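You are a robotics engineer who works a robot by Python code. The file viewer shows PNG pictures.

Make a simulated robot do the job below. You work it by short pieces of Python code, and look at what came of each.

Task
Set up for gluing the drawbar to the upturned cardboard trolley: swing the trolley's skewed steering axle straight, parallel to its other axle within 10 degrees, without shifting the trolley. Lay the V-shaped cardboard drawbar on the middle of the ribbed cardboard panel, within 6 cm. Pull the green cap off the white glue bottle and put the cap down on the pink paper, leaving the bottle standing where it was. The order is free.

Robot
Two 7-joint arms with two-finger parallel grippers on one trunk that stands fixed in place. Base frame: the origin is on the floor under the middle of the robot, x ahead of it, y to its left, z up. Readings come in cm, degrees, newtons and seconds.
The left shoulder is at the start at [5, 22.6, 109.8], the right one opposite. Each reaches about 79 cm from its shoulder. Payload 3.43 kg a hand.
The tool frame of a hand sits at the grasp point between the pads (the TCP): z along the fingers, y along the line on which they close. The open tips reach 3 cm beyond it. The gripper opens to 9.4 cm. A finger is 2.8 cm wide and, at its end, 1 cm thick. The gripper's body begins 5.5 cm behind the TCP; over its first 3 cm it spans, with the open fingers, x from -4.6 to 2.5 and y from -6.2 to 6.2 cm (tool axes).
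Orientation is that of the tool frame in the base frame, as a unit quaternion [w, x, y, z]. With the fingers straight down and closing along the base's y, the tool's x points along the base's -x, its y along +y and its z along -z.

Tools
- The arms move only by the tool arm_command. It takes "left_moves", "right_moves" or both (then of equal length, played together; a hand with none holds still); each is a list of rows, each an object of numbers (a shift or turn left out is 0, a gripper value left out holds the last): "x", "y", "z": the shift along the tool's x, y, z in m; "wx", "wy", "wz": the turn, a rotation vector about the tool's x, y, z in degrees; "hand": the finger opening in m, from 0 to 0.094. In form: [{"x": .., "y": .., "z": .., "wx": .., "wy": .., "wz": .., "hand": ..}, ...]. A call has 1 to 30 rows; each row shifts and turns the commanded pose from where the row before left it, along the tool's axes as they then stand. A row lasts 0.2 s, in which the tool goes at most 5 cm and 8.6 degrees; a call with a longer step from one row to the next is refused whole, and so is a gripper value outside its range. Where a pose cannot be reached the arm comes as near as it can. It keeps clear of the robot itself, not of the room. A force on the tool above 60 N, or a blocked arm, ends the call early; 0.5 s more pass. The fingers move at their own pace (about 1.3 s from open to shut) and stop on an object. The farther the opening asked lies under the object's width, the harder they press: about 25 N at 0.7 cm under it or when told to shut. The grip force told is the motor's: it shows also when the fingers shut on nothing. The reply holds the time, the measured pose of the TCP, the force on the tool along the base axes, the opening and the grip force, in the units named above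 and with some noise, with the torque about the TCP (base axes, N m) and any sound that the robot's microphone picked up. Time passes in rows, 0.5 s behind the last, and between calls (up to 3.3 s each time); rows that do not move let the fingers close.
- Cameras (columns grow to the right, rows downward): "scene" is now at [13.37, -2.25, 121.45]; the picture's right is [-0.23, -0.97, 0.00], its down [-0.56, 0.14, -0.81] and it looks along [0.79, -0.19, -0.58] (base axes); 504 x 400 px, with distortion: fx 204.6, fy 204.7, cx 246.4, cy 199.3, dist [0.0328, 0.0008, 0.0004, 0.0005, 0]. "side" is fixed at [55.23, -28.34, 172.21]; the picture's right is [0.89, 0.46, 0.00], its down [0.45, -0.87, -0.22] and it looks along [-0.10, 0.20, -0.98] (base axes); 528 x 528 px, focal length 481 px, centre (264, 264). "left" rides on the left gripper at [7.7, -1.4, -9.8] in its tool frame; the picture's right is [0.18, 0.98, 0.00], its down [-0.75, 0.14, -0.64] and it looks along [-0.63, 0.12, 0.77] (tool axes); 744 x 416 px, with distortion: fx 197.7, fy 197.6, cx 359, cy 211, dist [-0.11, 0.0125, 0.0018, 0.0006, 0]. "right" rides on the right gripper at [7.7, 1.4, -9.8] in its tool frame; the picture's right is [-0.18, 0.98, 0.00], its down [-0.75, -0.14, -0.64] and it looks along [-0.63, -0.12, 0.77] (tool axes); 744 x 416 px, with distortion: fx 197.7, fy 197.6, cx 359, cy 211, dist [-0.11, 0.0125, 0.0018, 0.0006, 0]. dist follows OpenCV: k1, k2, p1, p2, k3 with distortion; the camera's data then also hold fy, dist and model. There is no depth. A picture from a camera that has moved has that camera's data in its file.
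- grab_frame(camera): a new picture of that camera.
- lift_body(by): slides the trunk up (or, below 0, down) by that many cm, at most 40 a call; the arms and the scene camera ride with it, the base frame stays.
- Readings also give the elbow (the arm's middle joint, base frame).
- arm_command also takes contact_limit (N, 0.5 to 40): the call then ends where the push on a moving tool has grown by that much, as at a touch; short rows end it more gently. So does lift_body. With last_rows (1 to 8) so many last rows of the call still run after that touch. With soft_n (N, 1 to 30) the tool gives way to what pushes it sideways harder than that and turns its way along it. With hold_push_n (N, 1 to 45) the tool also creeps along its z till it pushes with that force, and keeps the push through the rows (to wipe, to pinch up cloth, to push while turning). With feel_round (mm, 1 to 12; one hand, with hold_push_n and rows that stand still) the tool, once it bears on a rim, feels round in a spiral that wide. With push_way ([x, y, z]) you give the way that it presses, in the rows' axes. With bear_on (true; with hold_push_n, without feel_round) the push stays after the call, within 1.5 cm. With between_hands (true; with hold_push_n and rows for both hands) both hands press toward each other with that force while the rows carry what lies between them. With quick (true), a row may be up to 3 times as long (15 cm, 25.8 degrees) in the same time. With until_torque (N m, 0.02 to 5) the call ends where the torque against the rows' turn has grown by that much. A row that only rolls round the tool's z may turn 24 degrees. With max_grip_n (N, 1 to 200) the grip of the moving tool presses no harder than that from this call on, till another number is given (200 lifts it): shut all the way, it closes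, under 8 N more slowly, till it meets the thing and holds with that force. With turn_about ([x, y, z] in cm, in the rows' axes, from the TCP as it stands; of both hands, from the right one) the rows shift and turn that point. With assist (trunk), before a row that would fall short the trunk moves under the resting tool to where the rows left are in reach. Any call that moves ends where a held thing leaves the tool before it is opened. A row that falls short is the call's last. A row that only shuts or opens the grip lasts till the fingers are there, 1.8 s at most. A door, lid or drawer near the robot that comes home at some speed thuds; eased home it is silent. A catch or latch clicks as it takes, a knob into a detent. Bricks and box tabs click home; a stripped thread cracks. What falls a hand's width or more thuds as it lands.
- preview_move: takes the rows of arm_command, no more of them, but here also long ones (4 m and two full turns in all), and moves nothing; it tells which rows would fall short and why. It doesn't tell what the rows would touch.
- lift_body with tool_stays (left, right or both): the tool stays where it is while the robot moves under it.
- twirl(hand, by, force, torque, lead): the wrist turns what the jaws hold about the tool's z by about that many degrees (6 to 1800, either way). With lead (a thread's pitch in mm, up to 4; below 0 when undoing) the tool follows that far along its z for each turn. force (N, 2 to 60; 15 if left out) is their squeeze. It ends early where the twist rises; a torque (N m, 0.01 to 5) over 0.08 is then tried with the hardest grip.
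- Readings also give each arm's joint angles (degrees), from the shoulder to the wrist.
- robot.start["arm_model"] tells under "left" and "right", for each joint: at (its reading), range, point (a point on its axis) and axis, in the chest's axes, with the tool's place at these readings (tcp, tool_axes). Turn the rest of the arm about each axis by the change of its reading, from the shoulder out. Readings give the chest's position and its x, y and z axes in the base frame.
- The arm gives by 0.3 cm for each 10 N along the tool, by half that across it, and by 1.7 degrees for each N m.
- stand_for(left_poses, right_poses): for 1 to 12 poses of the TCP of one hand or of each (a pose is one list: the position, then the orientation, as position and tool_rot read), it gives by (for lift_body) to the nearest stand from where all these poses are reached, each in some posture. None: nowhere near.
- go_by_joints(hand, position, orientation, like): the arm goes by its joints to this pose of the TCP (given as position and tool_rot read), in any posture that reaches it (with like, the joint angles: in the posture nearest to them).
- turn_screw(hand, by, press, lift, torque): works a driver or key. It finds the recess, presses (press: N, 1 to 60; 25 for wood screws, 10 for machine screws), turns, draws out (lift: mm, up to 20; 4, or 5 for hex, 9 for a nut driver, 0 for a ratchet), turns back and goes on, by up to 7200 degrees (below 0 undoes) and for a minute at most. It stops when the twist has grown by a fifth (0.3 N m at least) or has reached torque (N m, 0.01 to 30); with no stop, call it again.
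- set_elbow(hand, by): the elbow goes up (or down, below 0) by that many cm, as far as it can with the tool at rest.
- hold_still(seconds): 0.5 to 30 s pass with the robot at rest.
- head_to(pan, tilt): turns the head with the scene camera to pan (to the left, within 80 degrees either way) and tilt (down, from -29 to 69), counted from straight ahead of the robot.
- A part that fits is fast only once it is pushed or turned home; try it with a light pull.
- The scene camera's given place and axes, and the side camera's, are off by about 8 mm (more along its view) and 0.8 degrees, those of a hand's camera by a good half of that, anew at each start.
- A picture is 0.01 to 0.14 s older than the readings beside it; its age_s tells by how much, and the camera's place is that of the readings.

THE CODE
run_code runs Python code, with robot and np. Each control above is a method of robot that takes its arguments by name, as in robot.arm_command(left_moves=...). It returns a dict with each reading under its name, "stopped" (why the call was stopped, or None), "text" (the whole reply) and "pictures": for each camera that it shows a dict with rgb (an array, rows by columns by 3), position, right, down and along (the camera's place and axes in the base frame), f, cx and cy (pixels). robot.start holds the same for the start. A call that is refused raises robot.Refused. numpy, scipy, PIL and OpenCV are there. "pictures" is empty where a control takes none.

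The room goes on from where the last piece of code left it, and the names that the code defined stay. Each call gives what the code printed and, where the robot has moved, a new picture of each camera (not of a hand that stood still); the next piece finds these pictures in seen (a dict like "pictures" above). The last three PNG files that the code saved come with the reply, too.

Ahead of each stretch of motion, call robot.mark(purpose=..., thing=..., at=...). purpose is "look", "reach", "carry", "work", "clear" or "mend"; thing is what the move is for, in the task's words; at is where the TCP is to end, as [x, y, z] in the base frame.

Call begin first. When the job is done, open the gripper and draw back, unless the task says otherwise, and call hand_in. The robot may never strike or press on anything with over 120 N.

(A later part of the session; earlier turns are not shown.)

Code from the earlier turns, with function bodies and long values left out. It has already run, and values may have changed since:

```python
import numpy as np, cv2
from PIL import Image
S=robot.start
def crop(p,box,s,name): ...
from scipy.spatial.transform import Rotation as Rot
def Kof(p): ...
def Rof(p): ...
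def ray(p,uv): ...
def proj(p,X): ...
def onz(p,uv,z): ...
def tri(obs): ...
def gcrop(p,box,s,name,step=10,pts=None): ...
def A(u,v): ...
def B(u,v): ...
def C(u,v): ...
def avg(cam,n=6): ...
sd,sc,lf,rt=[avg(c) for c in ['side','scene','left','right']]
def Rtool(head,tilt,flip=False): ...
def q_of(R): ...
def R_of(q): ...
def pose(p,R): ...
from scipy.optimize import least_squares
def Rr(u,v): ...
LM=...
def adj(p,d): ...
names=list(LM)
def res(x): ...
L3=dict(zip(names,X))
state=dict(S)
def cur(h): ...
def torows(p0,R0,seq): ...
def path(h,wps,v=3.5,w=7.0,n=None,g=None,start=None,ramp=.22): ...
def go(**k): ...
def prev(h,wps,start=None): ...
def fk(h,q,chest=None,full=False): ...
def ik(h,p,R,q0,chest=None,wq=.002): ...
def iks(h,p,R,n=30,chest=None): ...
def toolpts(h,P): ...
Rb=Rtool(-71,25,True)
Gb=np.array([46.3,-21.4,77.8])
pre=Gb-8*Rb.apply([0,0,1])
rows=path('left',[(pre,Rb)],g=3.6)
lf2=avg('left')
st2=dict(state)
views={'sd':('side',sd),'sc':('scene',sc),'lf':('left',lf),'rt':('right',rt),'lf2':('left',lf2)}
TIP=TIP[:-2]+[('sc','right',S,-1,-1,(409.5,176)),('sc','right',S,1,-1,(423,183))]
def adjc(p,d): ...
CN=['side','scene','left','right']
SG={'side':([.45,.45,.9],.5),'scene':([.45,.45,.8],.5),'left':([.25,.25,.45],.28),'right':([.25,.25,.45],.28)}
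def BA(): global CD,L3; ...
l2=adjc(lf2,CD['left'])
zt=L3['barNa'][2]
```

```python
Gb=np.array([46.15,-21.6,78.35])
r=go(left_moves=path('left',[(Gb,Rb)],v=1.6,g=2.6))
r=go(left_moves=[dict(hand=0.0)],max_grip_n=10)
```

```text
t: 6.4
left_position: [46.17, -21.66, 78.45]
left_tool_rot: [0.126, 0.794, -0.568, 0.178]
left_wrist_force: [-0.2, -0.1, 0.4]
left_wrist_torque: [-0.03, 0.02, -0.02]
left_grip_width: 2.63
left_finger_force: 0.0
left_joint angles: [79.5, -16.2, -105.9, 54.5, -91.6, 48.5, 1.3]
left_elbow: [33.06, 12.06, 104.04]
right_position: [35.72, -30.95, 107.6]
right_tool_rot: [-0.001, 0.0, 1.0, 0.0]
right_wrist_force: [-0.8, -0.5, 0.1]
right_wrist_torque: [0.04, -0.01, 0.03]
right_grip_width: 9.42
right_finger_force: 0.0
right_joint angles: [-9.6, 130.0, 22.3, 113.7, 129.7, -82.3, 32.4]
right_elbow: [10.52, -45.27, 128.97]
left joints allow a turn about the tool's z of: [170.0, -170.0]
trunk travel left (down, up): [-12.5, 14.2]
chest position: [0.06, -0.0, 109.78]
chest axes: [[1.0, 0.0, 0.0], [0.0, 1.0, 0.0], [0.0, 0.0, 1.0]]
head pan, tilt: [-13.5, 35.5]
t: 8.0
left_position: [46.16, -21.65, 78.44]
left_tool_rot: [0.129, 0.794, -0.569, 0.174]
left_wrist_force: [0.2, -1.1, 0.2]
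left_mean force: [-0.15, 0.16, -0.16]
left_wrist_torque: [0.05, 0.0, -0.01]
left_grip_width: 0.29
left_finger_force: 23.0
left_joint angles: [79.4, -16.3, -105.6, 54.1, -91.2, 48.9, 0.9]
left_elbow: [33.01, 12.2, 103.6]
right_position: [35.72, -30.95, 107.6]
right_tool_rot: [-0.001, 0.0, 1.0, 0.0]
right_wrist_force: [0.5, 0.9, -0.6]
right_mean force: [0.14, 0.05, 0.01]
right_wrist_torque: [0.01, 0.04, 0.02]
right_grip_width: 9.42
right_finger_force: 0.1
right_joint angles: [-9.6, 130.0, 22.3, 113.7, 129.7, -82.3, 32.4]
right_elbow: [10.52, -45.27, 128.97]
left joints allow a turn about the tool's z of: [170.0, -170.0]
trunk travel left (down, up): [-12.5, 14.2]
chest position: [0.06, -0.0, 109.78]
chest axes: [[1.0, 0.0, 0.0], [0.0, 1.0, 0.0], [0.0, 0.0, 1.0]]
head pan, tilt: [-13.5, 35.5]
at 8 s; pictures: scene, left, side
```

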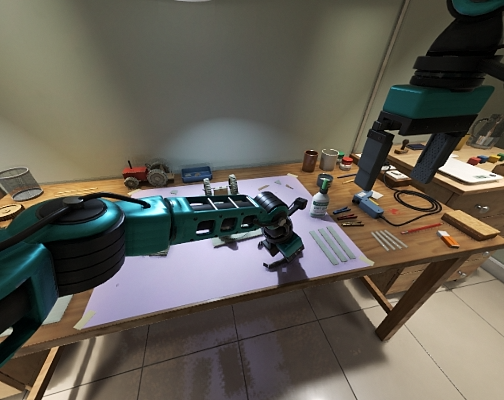

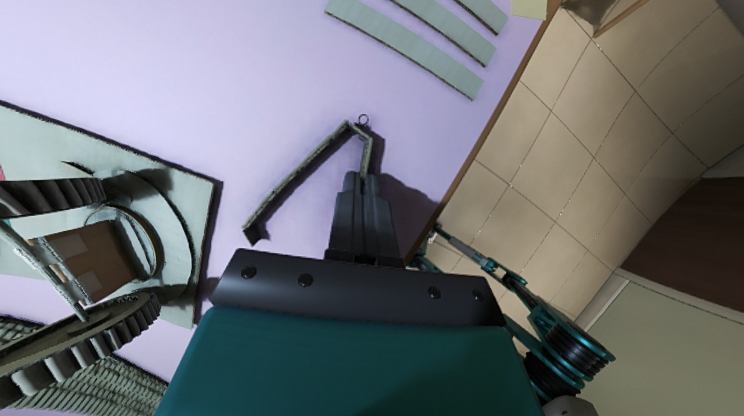

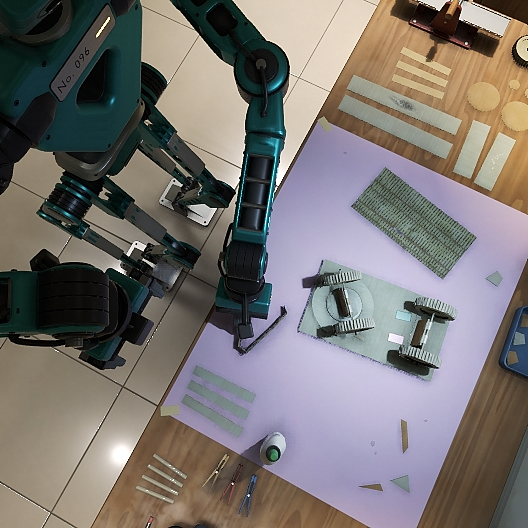

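```python
p0,R0=cur('left')
def yaw(a): return Rot.from_euler('z',a,degrees=True)
Rp=yaw(77)*R0; Pp=np.array([67.6,10.65,78.8])
W=[(p0+[0,1.5,7],yaw(4)*R0),([52,-3,92],yaw(38)*R0),([64.5,9.5,87],yaw(72)*R0),(Pp+[0,0,1.2],Rp)]
rows=path('left',W,v=3.5,w=7)
t=robot.preview_move(left_moves=rows+torows(Pp+[0,0,1.2],Rp,[(Pp,Rp,None)]))['text'];print(len(rows),t)
if t.startswith('every'):
    robot.mark(purpose='carry',thing='V-shaped cardboard drawbar',at=[float(a) for a in Pp])
    r=go(left_moves=rows)
```

```text
20 every row is in reach
t: 12.3
left_position: [67.47, 10.89, 80.43]
left_tool_rot: [-0.011, 0.974, 0.05, 0.221]
left_wrist_force: [-0.1, -0.2, -0.8]
left_wrist_torque: [-0.01, 0.01, -0.02]
left_grip_width: 0.31
left_finger_force: 10.8
left_joint angles: [84.9, 7.2, -109.9, 43.0, -98.4, 54.2, 49.9]
left_elbow: [35.01, 24.59, 105.92]
right_position: [35.72, -30.94, 107.61]
right_tool_rot: [-0.001, 0.0, 1.0, 0.0]
right_wrist_force: [0.0, 0.9, 0.1]
right_wrist_torque: [0.01, -0.04, -0.03]
right_grip_width: 9.42
right_finger_force: 0.0
right_joint angles: [-9.4, 130.1, 22.5, 113.4, 130.0, -82.8, 32.3]
right_elbow: [10.03, -45.47, 128.95]
left joints allow a turn about the tool's z of: [220.0, -120.0]
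trunk travel left (down, up): [-12.5, 14.2]
chest position: [-0.03, -0.01, 109.44]
chest axes: [[1.0, 0.0, 0.0], [0.0, 1.0, -0.0001], [0.0, 0.0001, 1.0]]
head pan, tilt: [-13.5, 35.5]
at 12 s; pictures: scene, left, side
```

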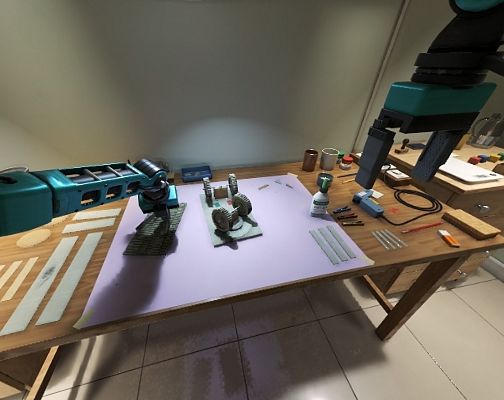

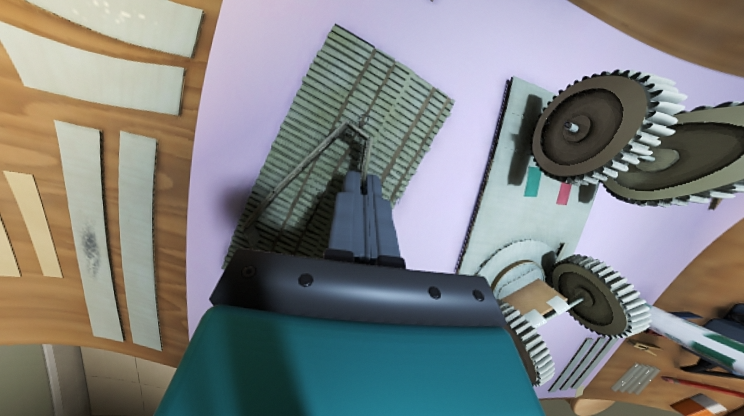

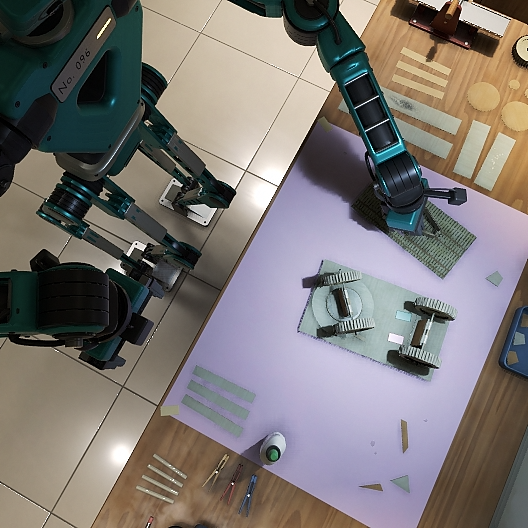

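```python
p0,R0=cur('left')
r=go(left_moves=path('left',[([67.55,10.7,78.85],Rp)],n=4),contact_limit=3)
lf3=avg('left',3)
gcrop(lf3,(210,10,470,280),4,'a.png',20)
```

```text
t: 13.8
left_position: [67.68, 10.66, 78.99]
left_tool_rot: [-0.008, 0.976, 0.046, 0.215]
left_wrist_force: [0.8, 0.1, -0.4]
left_wrist_torque: [0.0, 0.01, -0.03]
left_grip_width: 0.31
left_finger_force: 10.5
left_joint angles: [82.8, 5.6, -109.3, 39.1, -97.4, 53.3, 47.1]
left_elbow: [35.25, 23.75, 105.02]
right_position: [35.72, -30.95, 107.6]
right_tool_rot: [-0.001, 0.0, 1.0, 0.0]
right_wrist_force: [0.8, 0.2, -0.5]
right_wrist_torque: [0.02, -0.01, -0.01]
right_grip_width: 9.42
right_finger_force: 0.1
right_joint angles: [-9.4, 130.1, 22.5, 113.4, 130.0, -82.8, 32.3]
right_elbow: [10.03, -45.47, 128.95]
left joints allow a turn about the tool's z of: [220.0, -120.0]
trunk travel left (down, up): [-12.2, 14.5]
chest position: [-0.04, -0.02, 109.44]
chest axes: [[1.0, 0.0, 0.0001], [0.0, 1.0, 0.0], [-0.0001, 0.0, 1.0]]
head pan, tilt: [-13.5, 35.5]
stopped in row 4 (left hand): the force on the tool changed by as much as was asked; the commanded pose now lies on the row's line, as far along as the tool got
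at 14 s; pictures: scene, left, side, a.png
```

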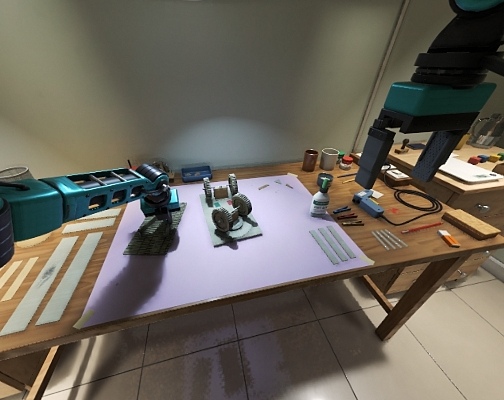

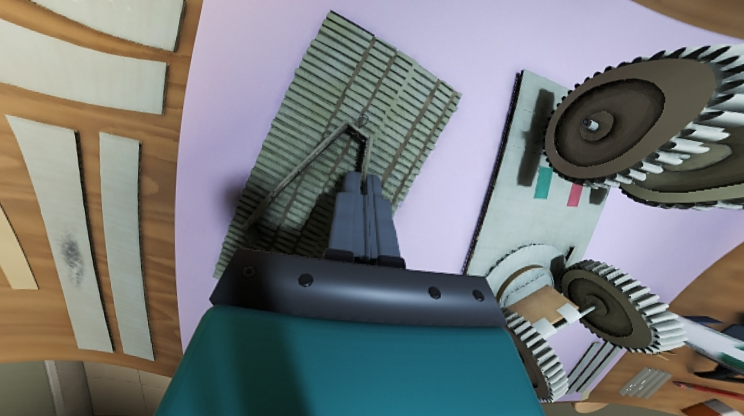

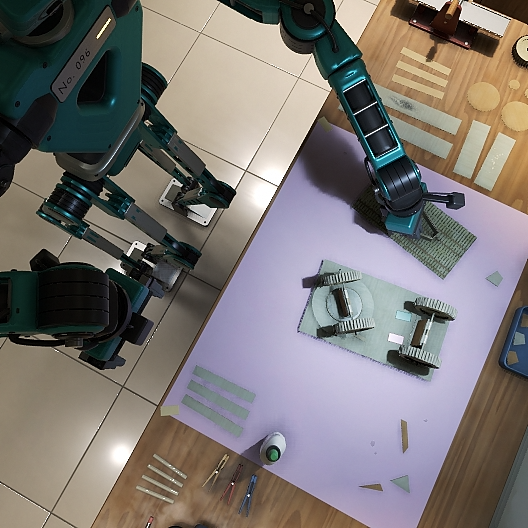

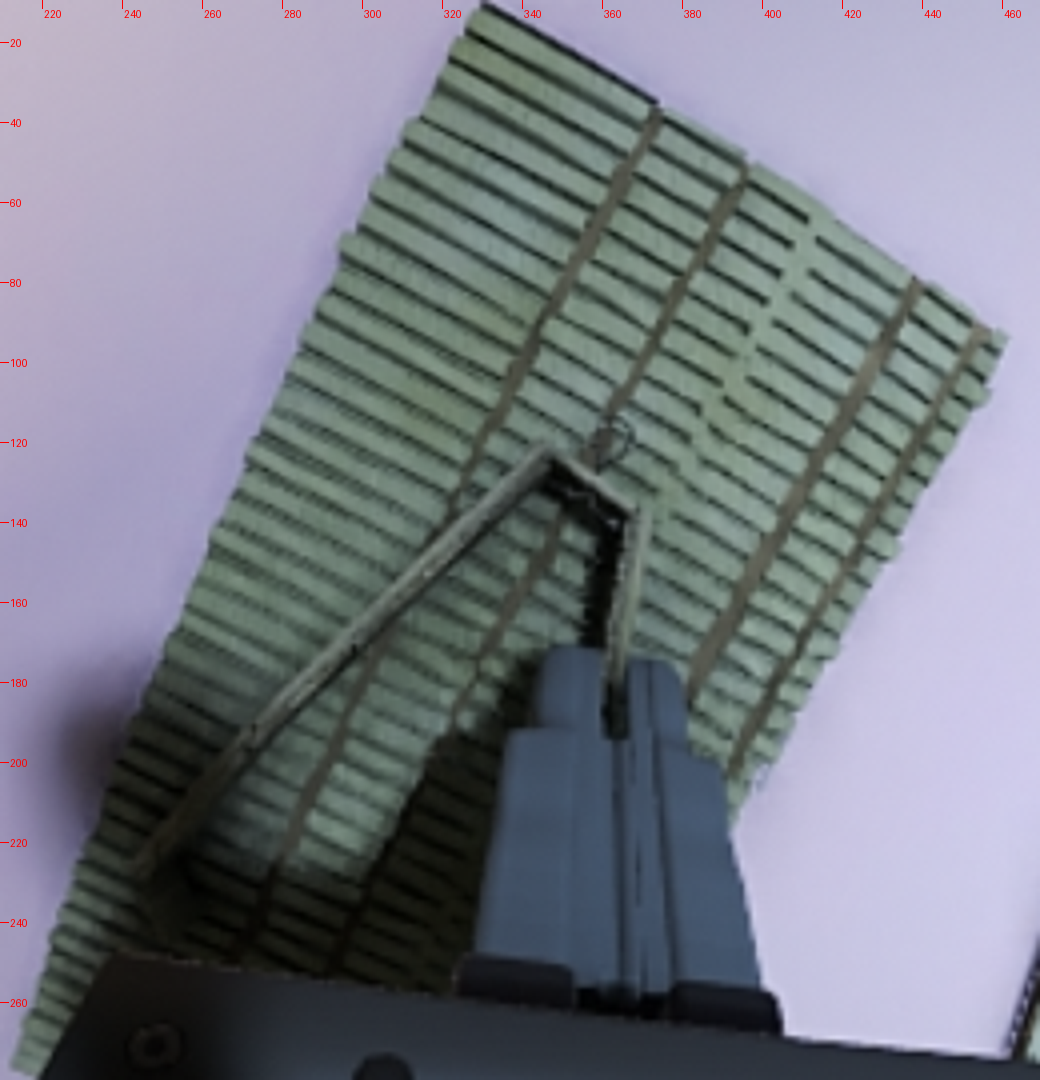

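```python
p0,R0=cur('left')
end=[54,14,96]
robot.mark(purpose='clear',thing='V-shaped cardboard drawbar',at=[float(a) for a in end])
rows=[dict(hand=.022),dict(hand=.022),dict(hand=.022)]+path('left',[(p0+[-1.5,0,5],R0),(end,R0)],v=3.2)
r=go(left_moves=rows,max_grip_n=200)
sd2=avg('side',3)
gcrop(sd2,(340,150,500,300),6,'a.png')
```

```text
t: 17.0
left_position: [53.93, 14.09, 95.93]
left_tool_rot: [-0.008, 0.975, 0.046, 0.216]
left_wrist_force: [-0.2, 0.1, 0.7]
left_wrist_torque: [-0.02, 0.0, 0.06]
left_grip_width: 2.25
left_finger_force: 0.1
left_joint angles: [109.1, 33.6, -108.5, 98.2, -99.1, 71.2, 72.1]
left_elbow: [30.31, 38.08, 117.46]
right_position: [35.72, -30.95, 107.59]
right_tool_rot: [-0.001, 0.0, 1.0, 0.0]
right_wrist_force: [-0.4, 0.7, 0.0]
right_wrist_torque: [-0.04, -0.02, 0.0]
right_grip_width: 9.42
right_finger_force: 0.1
right_joint angles: [-9.5, 130.1, 22.4, 113.5, 129.9, -82.6, 32.3]
right_elbow: [10.19, -45.67, 129.05]
left joints allow a turn about the tool's z of: [240.0, -100.0]
trunk travel left (down, up): [-12.2, 14.5]
chest position: [-0.02, 0.03, 109.54]
chest axes: [[1.0, 0.0, 0.0001], [0.0, 1.0, 0.0], [-0.0001, 0.0, 1.0]]
head pan, tilt: [-13.5, 35.5]
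at 17 s; pictures: scene, left, side, a.png
```

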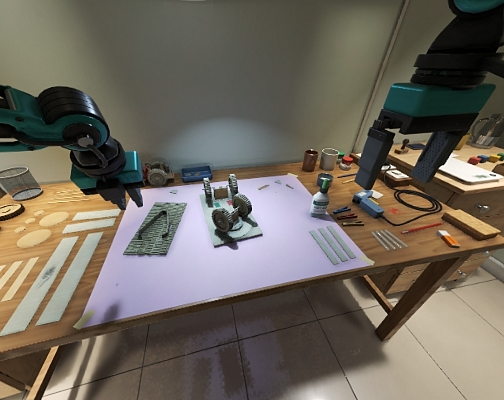

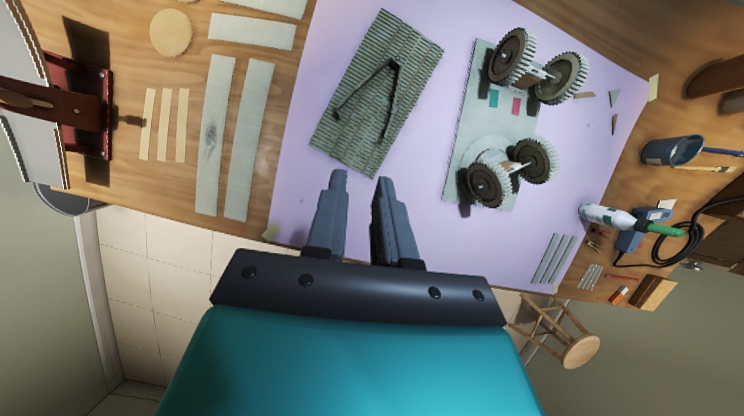

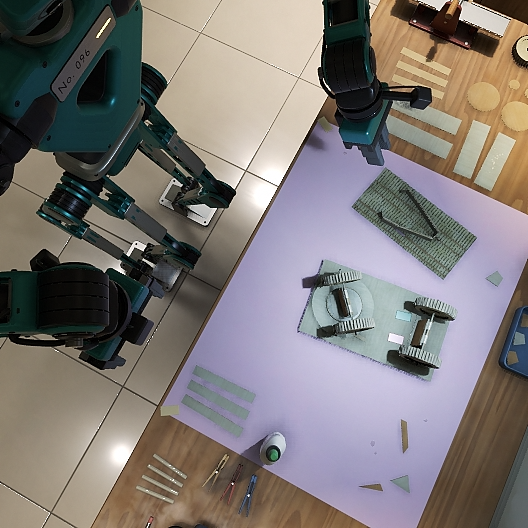

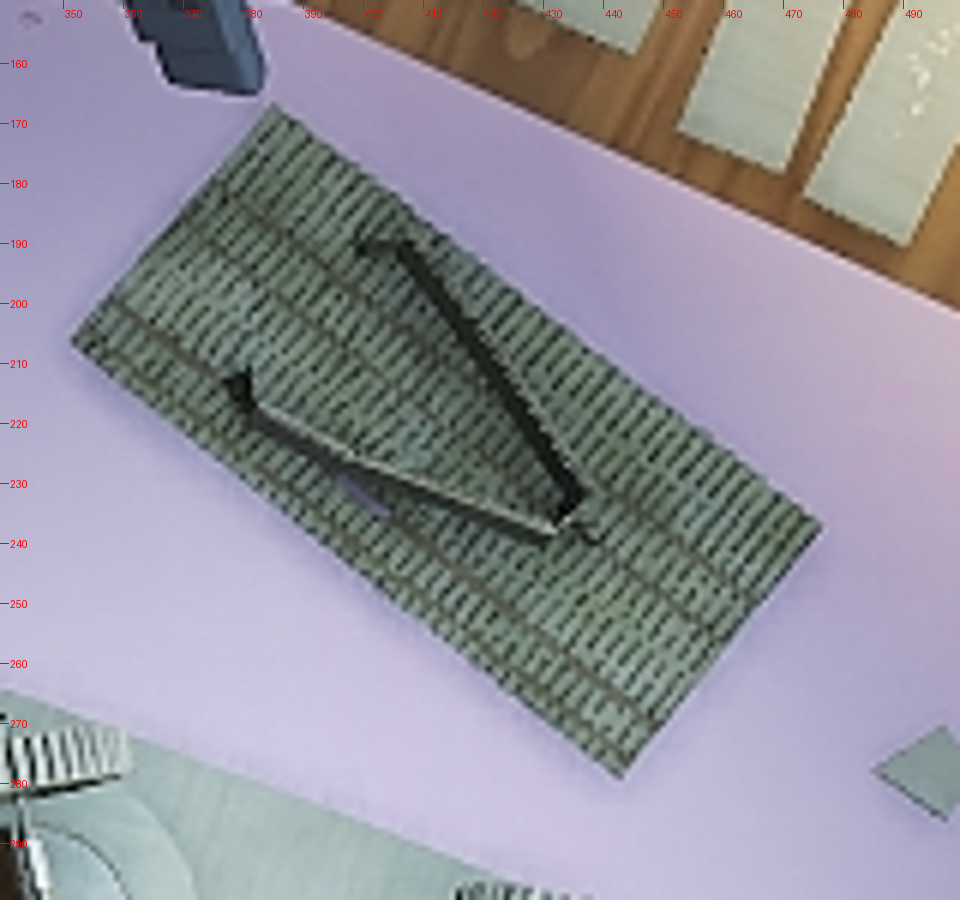

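```python
lf4=avg('left',4)
gcrop(lf3,(455,220,690,410),5,'a.png',10)
gcrop(lf4,(430,20,600,220),6,'b.png',10)
gcrop(lf4,(520,185,700,295),7,'c.png',10)
```

```text
at 17 s; pictures: a.png, b.png, c.png
```

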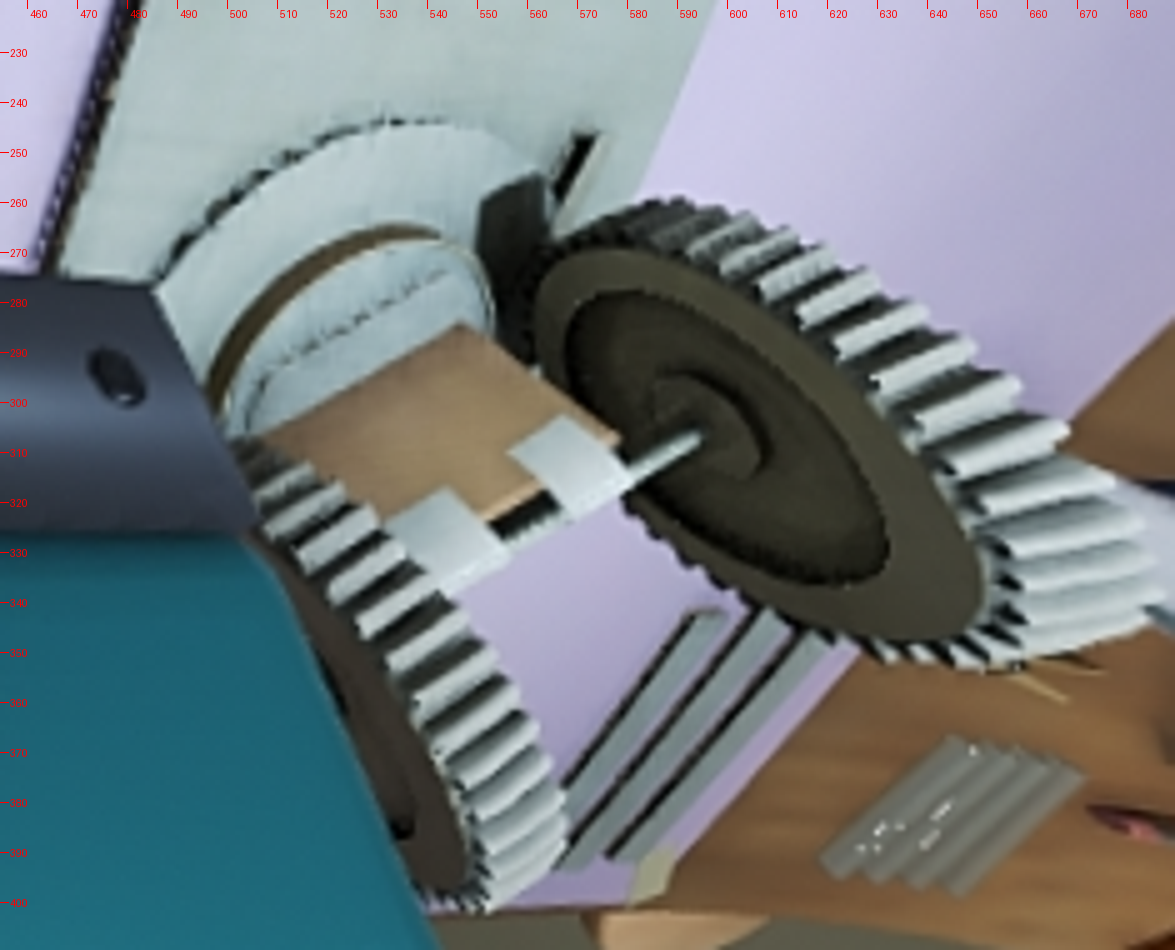

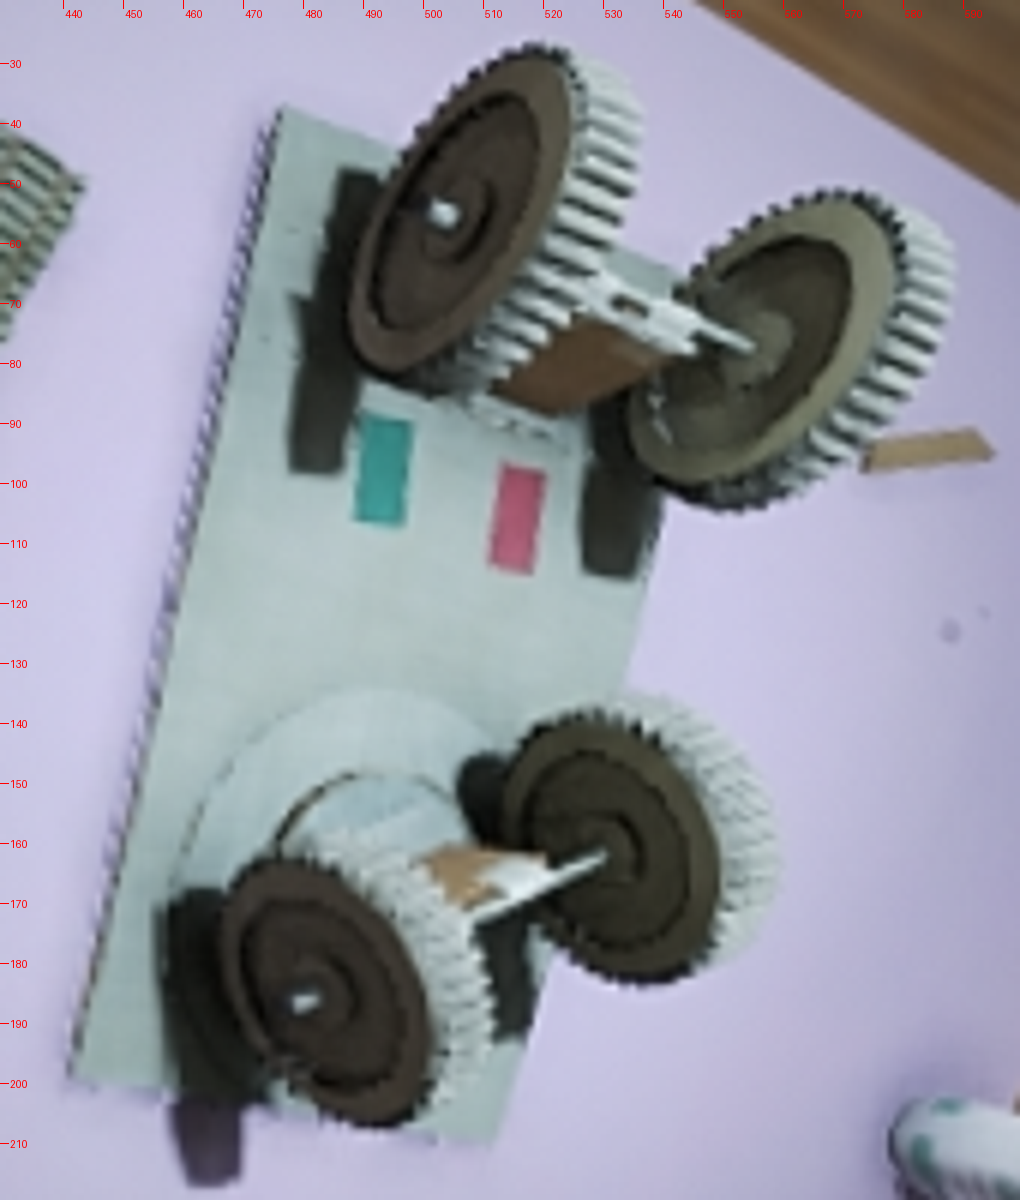

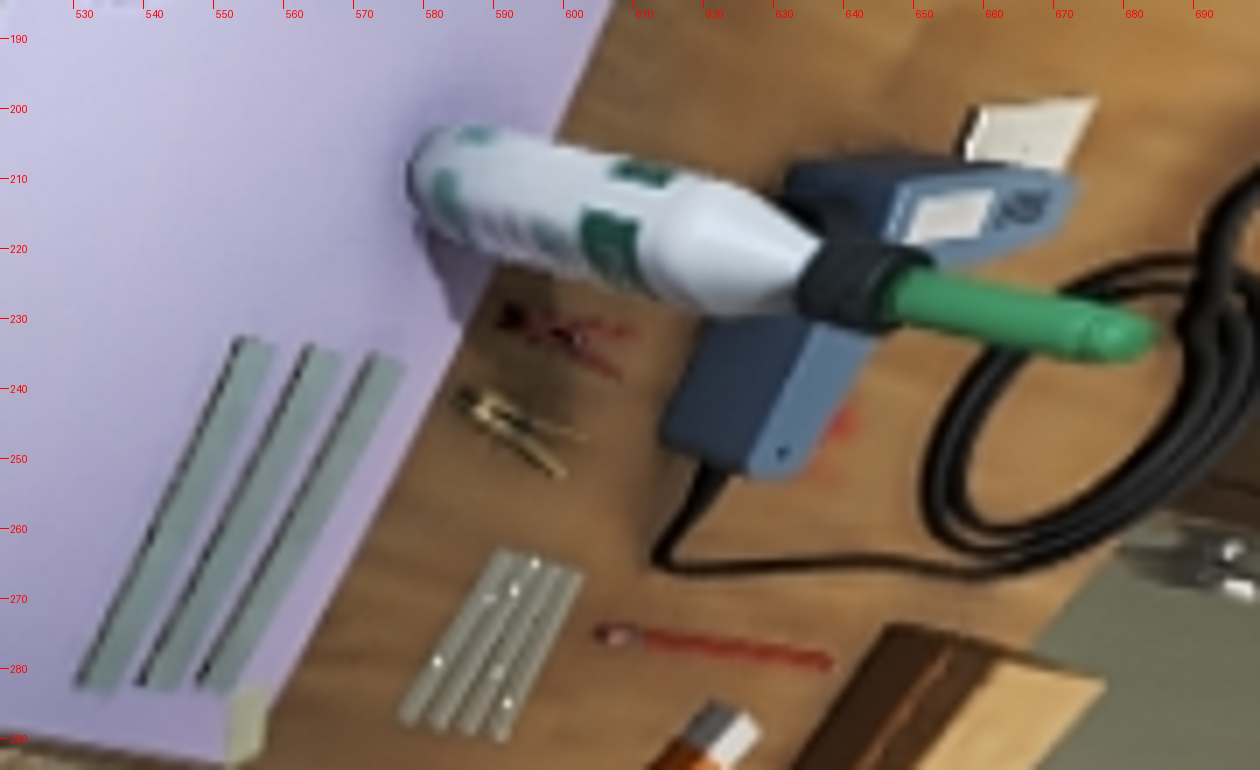

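```python
views['lf3']=('left',lf3);views['lf4']=('left',lf4)
for k,uv in dict(s1nl=(530.7,282.7),s1nr=(535.3,283.7),s1fl=(553.7,232.5),s1fr=(559,233.5),s3nl=(548,282.3),s3fl=(573,235),s3fr=(577.5,236.5),tape=(554,282.5),
   teal=(493.5,98),axL=(478.5,186.7),axRin=(530,162),bNL=(441.7,198.5),bNR=(511.5,210),captop=(680,232.3)).items(): LM[k]['lf4']=uv
LM['axRin']['lf3']=(594.3,307); LM['s1fl']['lf3']=(594,341.5); LM['s3nl']['lf3']=(576.5,391)
LM['rearL']=dict(lf4=(502.3,54.3),sc=(202,189),lf3=(587,124))
LM['rearRin']=dict(lf4=(554.5,77.5),sc=(230.5,185))
LM['bFL']=dict(lf4=(476.7,37),sc=(199,194.7),lf=C(888,779),lf3=(523,70))
LM['capbot']=dict(lf4=(649,225.5),sd=(273,452.5),sc=(323.7,187.5),lf=(141.5,160.5))
BA()
sA=adjc(sd,CD['side'])
za=81.0
a,b=onz(sA,(339.5,269),za),onz(sA,(355.3,334),za)
print('axle ends',a,b,(a+b)/2,np.degrees(np.arctan2(*(a-b)[1::-1])))
for n,(u,v) in dict(steer=('axL','axRin'),rear=('rearL','rearRin'),short=('bNL','bNR'),long=('bFL','bNL')).items():
    d=L3[u]-L3[v];print(n,np.degrees(np.arctan2(d[1],d[0])),np.linalg.norm(d))
for uv in [(355,318.7+1.3),(356.3,329.3),(342,273),(343.3,281)]: print(onz(sA,uv,84.7))
print('disc',onz(sA,(342.3,306.5),75.7),onz(sA,(344,304.3),76.8))
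```

```text
{'side': array([-0.3 ,  0.02,  0.96,  0.04, -0.23, -0.06]), 'scene': array([-0.15,  0.2 ,  0.24, -0.17,  0.25, -0.84]), 'left': array([ 0.02, -0.32, -0.  ,  0.36, -0.17, -0.2 ]), 'right': array([ 0.36,  0.41,  0.35, -0.71,  0.06,  0.26])} [1.27 3.  ] 0.6960198072264177 4.92442808203767
s1nl [ 42.   -33.26  75.04]
s1nr [ 42.02 -35.06  75.04]
s1fl [ 54.9  -32.85  75.04]
s1fr [ 54.98 -34.67  75.03]
s3nl [ 42.89 -38.98  75.04]
s3nr [ 42.75 -40.79  75.04]
s3fl [ 55.73 -39.48  75.04]
s3fr [ 55.72 -41.36  75.04]
pNL [57.49 21.74 75.2 ]
pNR [54.78 10.33 75.2 ]
pFR [78.    4.84 75.2 ]
pFL [80.83 16.3  75.2 ]
tape [ 42.65 -41.46  74.91]
teal [73.89 -5.88 75.77]
tri [ 86.56 -34.38  75.  ]
captop [ 61.97 -39.36  89.11]
axL [58.41 -4.69 81.04]
barNa [ 47.74 -26.22  76.12]
barNe [ 44.7  -15.92  76.29]
barFa [ 49.71 -26.43  76.16]
barFe [ 52.98 -16.27  76.53]
bNL [54.82 -2.61 75.45]
bNR [ 56.72 -18.04  75.37]
axRin [ 64.78 -12.39  80.94]
axLin [60.05 -6.52 80.86]
rearL [77.27 -1.46 81.02]
rearRin [ 78.5  -11.92  80.86]
bFL [82.03  0.15 75.63]
capbot [ 61.95 -39.27  86.27]
axle ends [58.42 -4.53 81.  ] [ 66.39 -14.35  81.  ] [62.41 -9.44 81.  ] 129.0658571451031
steer 129.62112634684678 9.996920080860441
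rear 96.72619989667719 10.539621486314745
short 97.01226346553024 15.54773813564485
long 5.796750920932853 27.351250500981102
[ 64.81 -12.68  84.7 ]
[ 65.72 -14.08  84.7 ]
[59.01 -5.97 84.7 ]
[59.87 -7.21 84.7 ]
disc [62.44 -9.79 75.7 ] [62.46 -9.45 76.8 ]
at 17 s; pictures: none, as the robot has not moved
```

```python
PV=np.array([62.42,-9.45,81.0]);hd=39.4
WC=PV+4.8*np.array([np.sin(np.radians(hd)),-np.cos(np.radians(hd)),0])
Rw=Rtool(hd,30);Gw=WC-4.6*Rw.apply([0,0,1]);prew=Gw-8*Rw.apply([0,0,1])
print(WC,Gw,prew)
qr=np.array(state['right_joint angles'])
for seed in ([60,25,-45,80,55,-75,-10],[75,35,-75,80,75,-60,0],[90,40,-100,80,95,-50,0]):
    q,e=ik('right',prew,Rw,np.array(seed,float));print(q.round(0),e,'elbow',fk('right',q,full=True)[2][3])
    for s in np.linspace(0,1,7):
        p,R,pts=fk('right',qr+(q-qr)*s,full=True);print('   ',p,R.apply([0,0,1]),pts[3])
    q2,e=ik('right',Gw,Rw,q);print(q2.round(0),e)
    q3,e=ik('right',PV+yaw(-32.6).apply(Gw-PV),yaw(-32.6)*Rw,q2);print(q3.round(0),e)
```

```text
[ 65.47 -13.16  81.  ] [ 63.69 -14.62  84.98] [ 60.6  -17.16  91.91]
[ 61.  30. -42.  80.  60. -84.  -6.] 0.0001122506016767224 elbow [ 29.27 -36.47  97.59]
    [ 35.71 -30.92 107.57] [-0. -0. -1.] [ 10.13 -45.28 129.12]
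    [ 37.91 -39.41 106.98] [ 0.19  0.1  -0.98] [  6.46 -50.26 122.04]
    [ 40.15 -44.66 102.64] [ 0.3   0.19 -0.93] [  6.07 -52.7  113.48]
    [ 44.12 -44.79  96.54] [ 0.35  0.27 -0.89] [  9.19 -52.39 105.31]
    [ 49.88 -39.42  91.53] [ 0.36  0.34 -0.87] [ 15.13 -49.34  99.29]
    [ 56.   -29.59  89.77] [ 0.35  0.36 -0.86] [ 22.44 -43.87  96.61]
    [ 60.6  -17.16  91.91] [ 0.39  0.32 -0.87] [ 29.27 -36.47  97.59]
[ 59.  23. -46.  67.  56. -74. -11.] 0.00032637905551846885
[ 52.  22. -45.  83.  33. -84.  31.] 0.0007786113843368484
[ 78.  39. -74.  80.  80. -67.  -0.] 9.908985721868866e-05 elbow [ 29.4  -40.16 105.05]
    [ 35.71 -30.92 107.57] [-0. -0. -1.] [ 10.13 -45.28 129.12]
    [ 37.66 -39.47 106.61] [ 0.19  0.14 -0.97] [  5.8  -49.99 122.67]
    [ 39.93 -44.08 101.85] [ 0.31  0.26 -0.92] [  5.21 -52.53 114.73]
    [ 44.24 -43.07  95.74] [ 0.35  0.36 -0.86] [  8.59 -52.7  107.47]
    [ 50.18 -36.78  91.27] [ 0.35  0.42 -0.84] [ 14.98 -50.5  102.83]
    [ 56.03 -27.25  90.01] [ 0.34  0.42 -0.85] [ 22.62 -46.18 102.  ]
    [ 60.6  -17.16  91.91] [ 0.39  0.32 -0.87] [ 29.4  -40.16 105.05]
[ 73.  30. -76.  67.  77. -60.  -5.] 0.00032978104293869564
[ 71.  31. -76.  83.  52. -70.  46.] 0.001069517218667222
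[  95.   40. -100.   80.   94.  -54.    1.] 5.942344353077787e-05 elbow [ 29.55 -40.45 111.21]
    [ 35.71 -30.92 107.57] [-0. -0. -1.] [ 10.13 -45.28 129.12]
    [ 37.47 -39.55 106.15] [ 0.19  0.19 -0.96] [  5.19 -50.03 122.62]
    [ 39.98 -43.29 100.76] [ 0.32  0.34 -0.88] [  4.72 -52.56 114.56]
    [ 44.8  -40.66  94.55] [ 0.36  0.47 -0.81] [  8.79 -52.69 107.71]
    [ 50.76 -33.04  90.6 ] [ 0.33  0.53 -0.78] [ 15.94 -50.47 104.39]
    [ 56.05 -23.96  89.79] [ 0.31  0.48 -0.82] [ 23.71 -46.23 105.7 ]
    [ 60.6  -17.16  91.91] [ 0.39  0.32 -0.87] [ 29.55 -40.45 111.21]
[  87.   30. -100.   67.   94.  -48.   -4.] 0.000361311168908026
[  88.   32. -102.   83.   65.  -57.   55.] 0.0014757983616061376
at 17 s; pictures: none, as the robot has not moved
```

```python
prew=Gw-9*Rw.apply([0,0,1])
q,e=ik('right',prew,Rw,np.array([85,40,-85,80,86,-62,0.]));print(q,e)
robot.mark(purpose='reach',thing="trolley's steering axle (its right wheel)",at=[float(a) for a in Gw])
r=robot.go_by_joints(hand='right',position=[float(a) for a in prew],orientation=q_of(Rw),like=[float(a) for a in q])
state.update({a:b for a,b in r.items() if a!='pictures'});print(r['text'])
rt2=avg('right',4);st3=dict(state)
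r2=adjc(rt2,CD['right'])
gcrop(rt2,(260,100,500,260),5,'a.png',10,proj(r2,[L3['axRin'],L3['axLin'],L3['axL'],WC,WC+[0,0,3.9],L3['bNR'],L3['bNL'],PV]))
```

```text
[ 86.06  41.03 -84.43  81.52  86.12 -62.51   0.98] 3.8763519995915116e-05
t: 20.7
left_position: [53.96, 14.11, 95.93]
left_tool_rot: [-0.008, 0.976, 0.046, 0.215]
left_wrist_force: [0.0, 0.3, 0.1]
left_wrist_torque: [0.01, 0.0, 0.0]
left_grip_width: 2.25
left_finger_force: 0.0
left_joint angles: [109.5, 33.6, -108.3, 98.0, -98.6, 71.5, 71.7]
left_elbow: [29.98, 37.75, 117.29]
right_position: [60.24, -17.4, 92.84]
right_tool_rot: [0.242, -0.327, 0.909, 0.087]
right_wrist_force: [0.5, 0.0, -1.5]
right_wrist_torque: [0.01, -0.03, -0.02]
right_grip_width: 9.42
right_finger_force: 0.1
right_joint angles: [84.4, 40.7, -81.1, 81.5, 84.4, -64.7, 1.0]
right_elbow: [29.43, -40.83, 107.06]
trunk travel left (down, up): [-12.2, 14.5]
chest position: [0.02, -0.07, 109.19]
chest axes: [[1.0, 0.0, 0.0], [0.0, 1.0, 0.0], [0.0, 0.0, 1.0]]
head pan, tilt: [-13.5, 35.5]
at 21 s; pictures: scene, right, side, a.png
```

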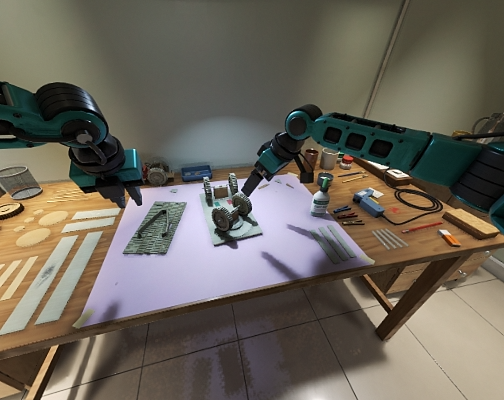

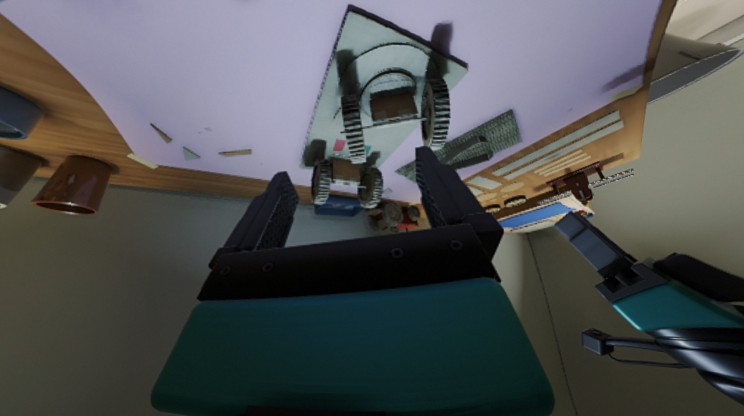

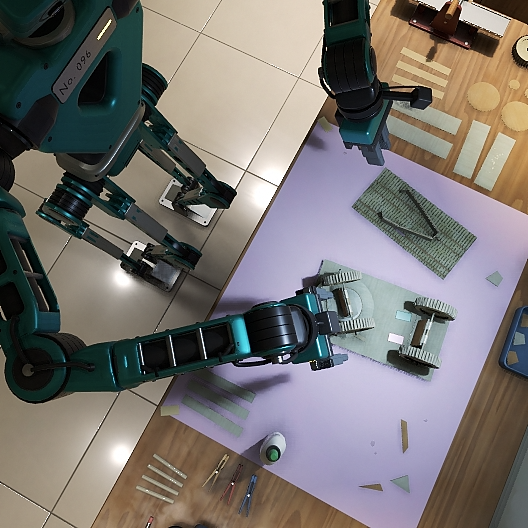

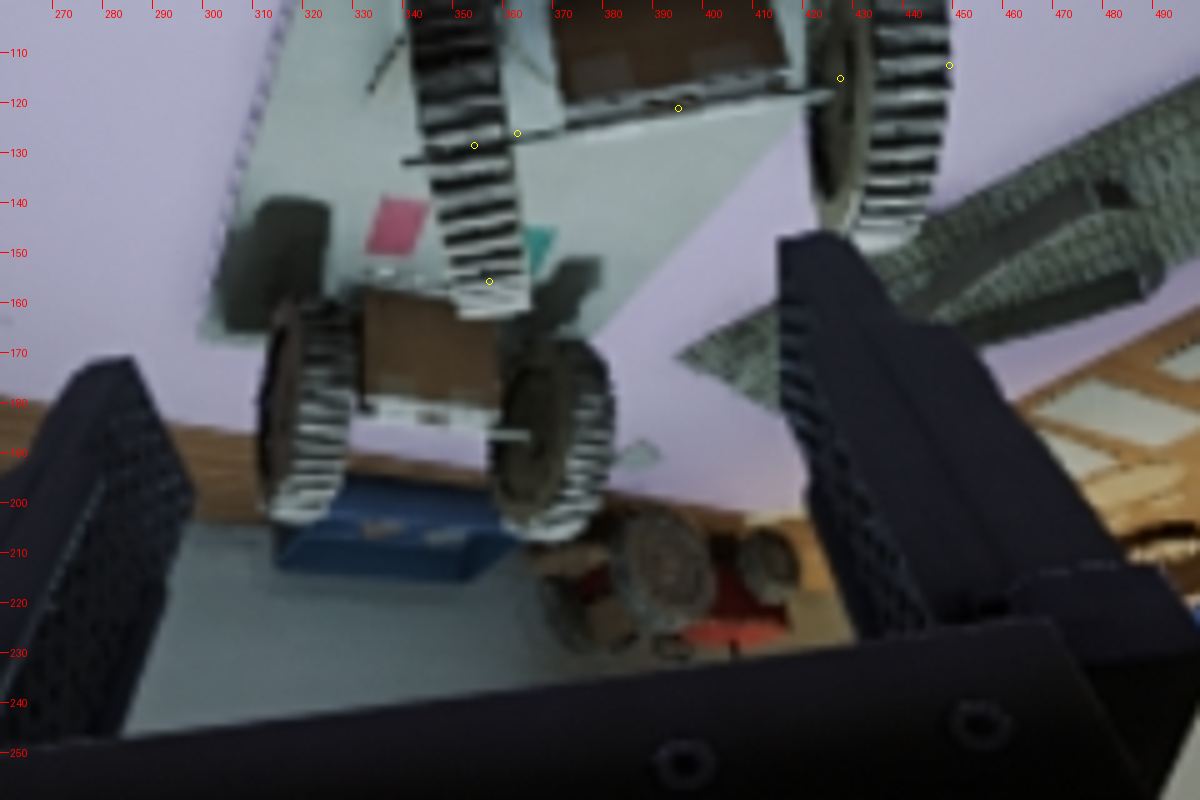

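```python
WC=PV+4.9*np.array([np.sin(np.radians(hd)),-np.cos(np.radians(hd)),0])
Gw=WC-4.7*Rw.apply([0,0,1])
r=go(right_moves=path('right',[(Gw,Rw)],n=9,g=3.8))
r=go(right_moves=[dict(hand=0.0)],max_grip_n=12)
sdb=avg('side',3)
if state['right_grip_width']>1.0 and r['stopped'] is None:
    pg,Rg=cur('right')
    def arc(a0,a1,n):
        u=(np.arange(n)+.5)/n;sp=np.minimum(1,np.minimum(u,1-u)/.25);s=np.cumsum(sp)/sp.sum()
        f=lambda a:(PV+yaw(a).apply(pg-PV),yaw(a)*Rg)
        return torows(*f(a0),[(*f(a0+(a1-a0)*k),None) for k in s])
    robot.mark(purpose='work',thing="trolley's steering axle",at=[float(a) for a in PV+yaw(-32.6).apply(pg-PV)])
    r=go(right_moves=arc(0,-10,4))
sdc=avg('side',3)
im=[Image.fromarray(p['rgb']).crop((285,245,470,395)).resize((740,600),Image.BICUBIC) for p in (sd2,sdc)]
o=Image.new('RGB',(1480,600));o.paste(im[0],(0,0));o.paste(im[1],(740,0));o.save('a.png')
```

```text
t: 23.0
left_position: [53.95, 14.11, 95.9]
left_tool_rot: [-0.008, 0.976, 0.046, 0.215]
left_wrist_force: [-0.4, 0.1, -0.5]
left_wrist_torque: [-0.05, -0.01, 0.0]
left_grip_width: 2.25
left_finger_force: 0.0
left_joint angles: [109.4, 33.6, -108.4, 98.0, -98.7, 71.4, 71.8]
left_elbow: [29.98, 37.75, 117.29]
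right_position: [63.62, -14.64, 85.01]
right_tool_rot: [0.243, -0.326, 0.909, 0.087]
right_wrist_force: [-0.5, -0.1, -0.4]
right_wrist_torque: [-0.01, -0.01, -0.01]
right_grip_width: 3.76
right_finger_force: 0.0
right_joint angles: [77.9, 31.0, -83.4, 67.7, 82.1, -56.5, -3.6]
right_elbow: [31.57, -36.49, 103.66]
right joints allow a turn about the tool's z of: [180.0, -170.0]
trunk travel left (down, up): [-12.2, 14.5]
chest position: [-0.05, 0.08, 109.18]
chest axes: [[1.0, 0.0, 0.0], [0.0, 1.0, 0.0], [0.0, 0.0, 1.0]]
head pan, tilt: [-13.5, 35.5]
t: 24.7
left_position: [53.96, 14.11, 95.91]
left_tool_rot: [-0.008, 0.976, 0.046, 0.215]
left_wrist_force: [-0.2, 0.0, -0.5]
left_mean force: [0.06, 0.16, 0.04]
left_wrist_torque: [-0.01, 0.02, -0.01]
left_grip_width: 2.25
left_finger_force: 0.1
left_joint angles: [109.4, 33.6, -108.4, 98.0, -98.7, 71.5, 71.8]
left_elbow: [29.98, 37.75, 117.29]
right_position: [63.61, -14.68, 85.01]
right_tool_rot: [0.246, -0.326, 0.909, 0.087]
right_wrist_force: [-0.5, 0.7, 0.0]
right_mean force: [-0.17, -0.23, 0.02]
right_wrist_torque: [-0.06, -0.03, -0.01]
right_grip_width: 1.89
right_finger_force: 11.9
right_joint angles: [77.7, 31.3, -83.3, 68.0, 81.9, -56.1, -3.6]
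right_elbow: [31.11, -36.66, 103.77]
right joints allow a turn about the tool's z of: [180.0, -170.0]
trunk travel left (down, up): [-12.2, 14.5]
chest position: [-0.05, 0.08, 109.18]
chest axes: [[1.0, 0.0, 0.0], [0.0, 1.0, 0.0], [0.0, 0.0, 1.0]]
head pan, tilt: [-13.5, 35.5]
t: 26.0
left_position: [53.95, 14.11, 95.91]
left_tool_rot: [-0.008, 0.976, 0.046, 0.215]
left_wrist_force: [-0.5, -0.1, -0.1]
left_wrist_torque: [0.0, 0.02, -0.01]
left_grip_width: 2.25
left_finger_force: 0.0
left_joint angles: [109.4, 33.6, -108.4, 98.0, -98.7, 71.5, 71.8]
left_elbow: [29.98, 37.75, 117.29]
right_position: [62.72, -14.88, 85.06]
right_tool_rot: [0.253, -0.245, 0.933, 0.067]
right_wrist_force: [0.0, 0.2, 0.3]
right_wrist_torque: [-0.03, 0.01, 0.03]
right_grip_width: 1.82
right_finger_force: 10.9
right_joint angles: [78.1, 33.1, -85.0, 74.4, 73.7, -56.1, 14.2]
right_elbow: [30.93, -37.26, 103.89]
right joints allow a turn about the tool's z of: [160.0, -190.0]
trunk travel left (down, up): [-12.2, 14.5]
chest position: [-0.06, 0.08, 109.18]
chest axes: [[1.0, 0.0, 0.0001], [0.0, 1.0, 0.0], [-0.0001, 0.0, 1.0]]
head pan, tilt: [-13.5, 35.5]
at 26 s; pictures: scene, right, side, a.png
```

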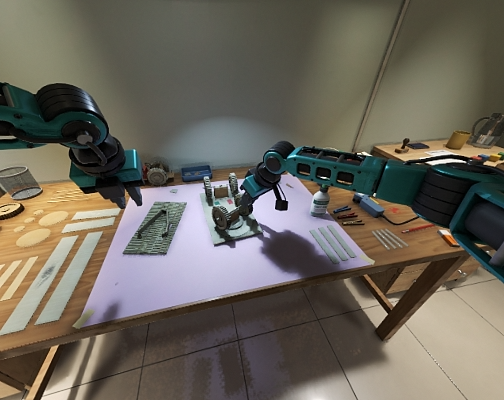

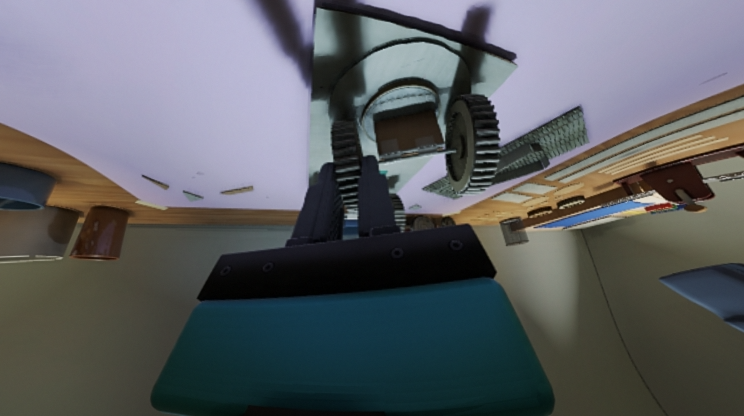

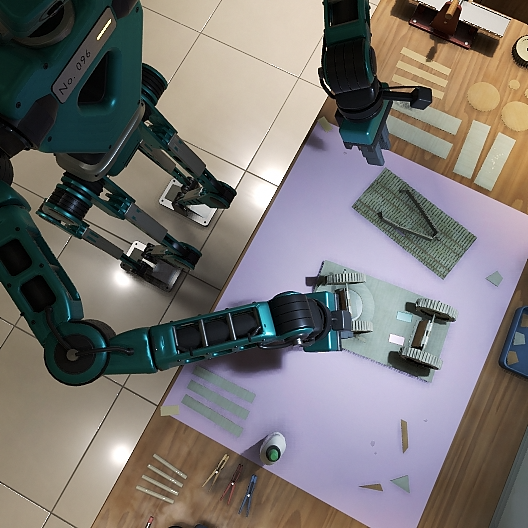

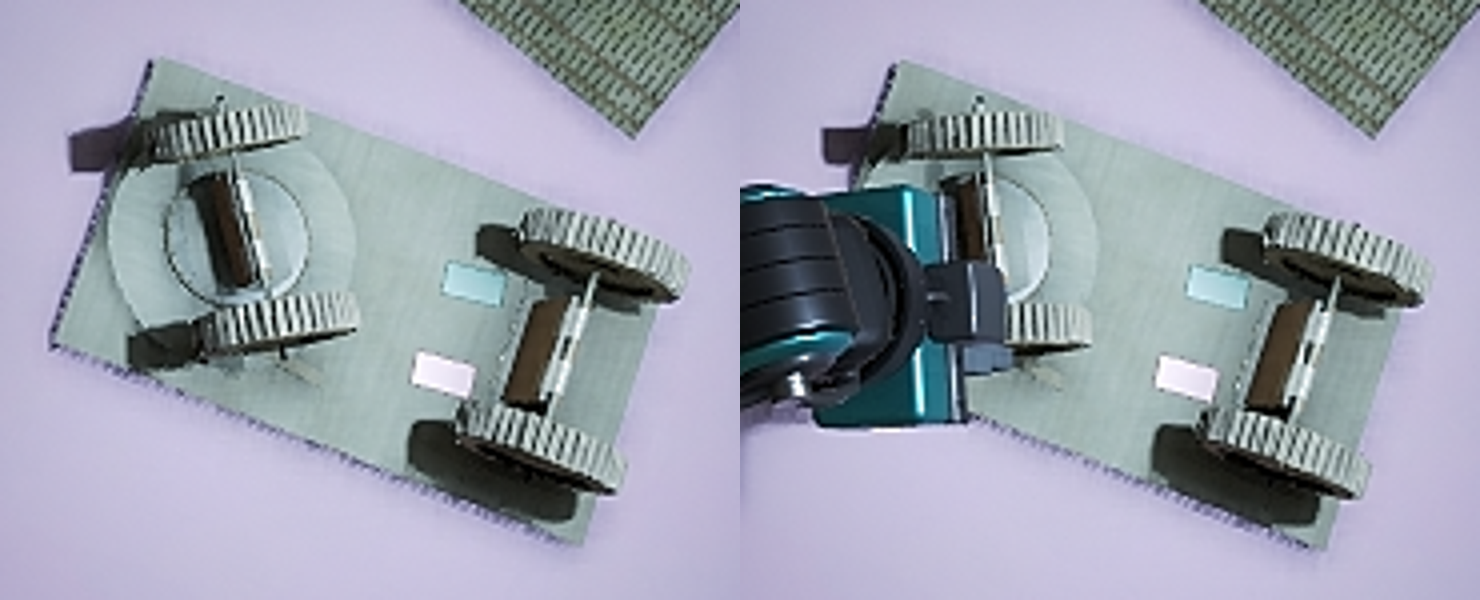

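```python
r=go(right_moves=arc(-10,-32.8,7))
sdc=avg('side',4);rt3=avg('right',3)
gcrop(sdc,(285,245,470,395),6,'a.png',10)
gcrop(rt3,(220,0,540,240),4,'b.png',20)
```

```text
t: 27.6
left_position: [53.94, 14.11, 95.89]
left_tool_rot: [-0.008, 0.976, 0.046, 0.215]
left_wrist_force: [-0.5, 0.2, -0.2]
left_wrist_torque: [0.01, 0.02, -0.02]
left_grip_width: 2.25
left_finger_force: 0.0
left_joint angles: [109.0, 33.6, -108.6, 98.1, -99.1, 71.1, 72.1]
left_elbow: [29.93, 37.74, 117.88]
right_position: [60.74, -14.63, 85.11]
right_tool_rot: [0.262, -0.054, 0.964, 0.011]
right_wrist_force: [0.1, 0.7, 3.1]
right_wrist_torque: [-0.07, -0.09, -0.04]
right_grip_width: 1.82
right_finger_force: 11.6
right_joint angles: [78.2, 32.3, -87.4, 83.2, 57.1, -64.6, 50.8]
right_elbow: [31.01, -36.98, 104.25]
right joints allow a turn about the tool's z of: [180.0, -230.0]
trunk travel left (down, up): [-12.2, 14.5]
chest position: [0.01, 0.07, 109.72]
chest axes: [[1.0, 0.0, 0.0001], [0.0, 1.0, -0.0001], [-0.0001, 0.0001, 1.0]]
head pan, tilt: [-13.5, 35.5]
at 28 s; pictures: scene, right, side, a.png, b.png
```

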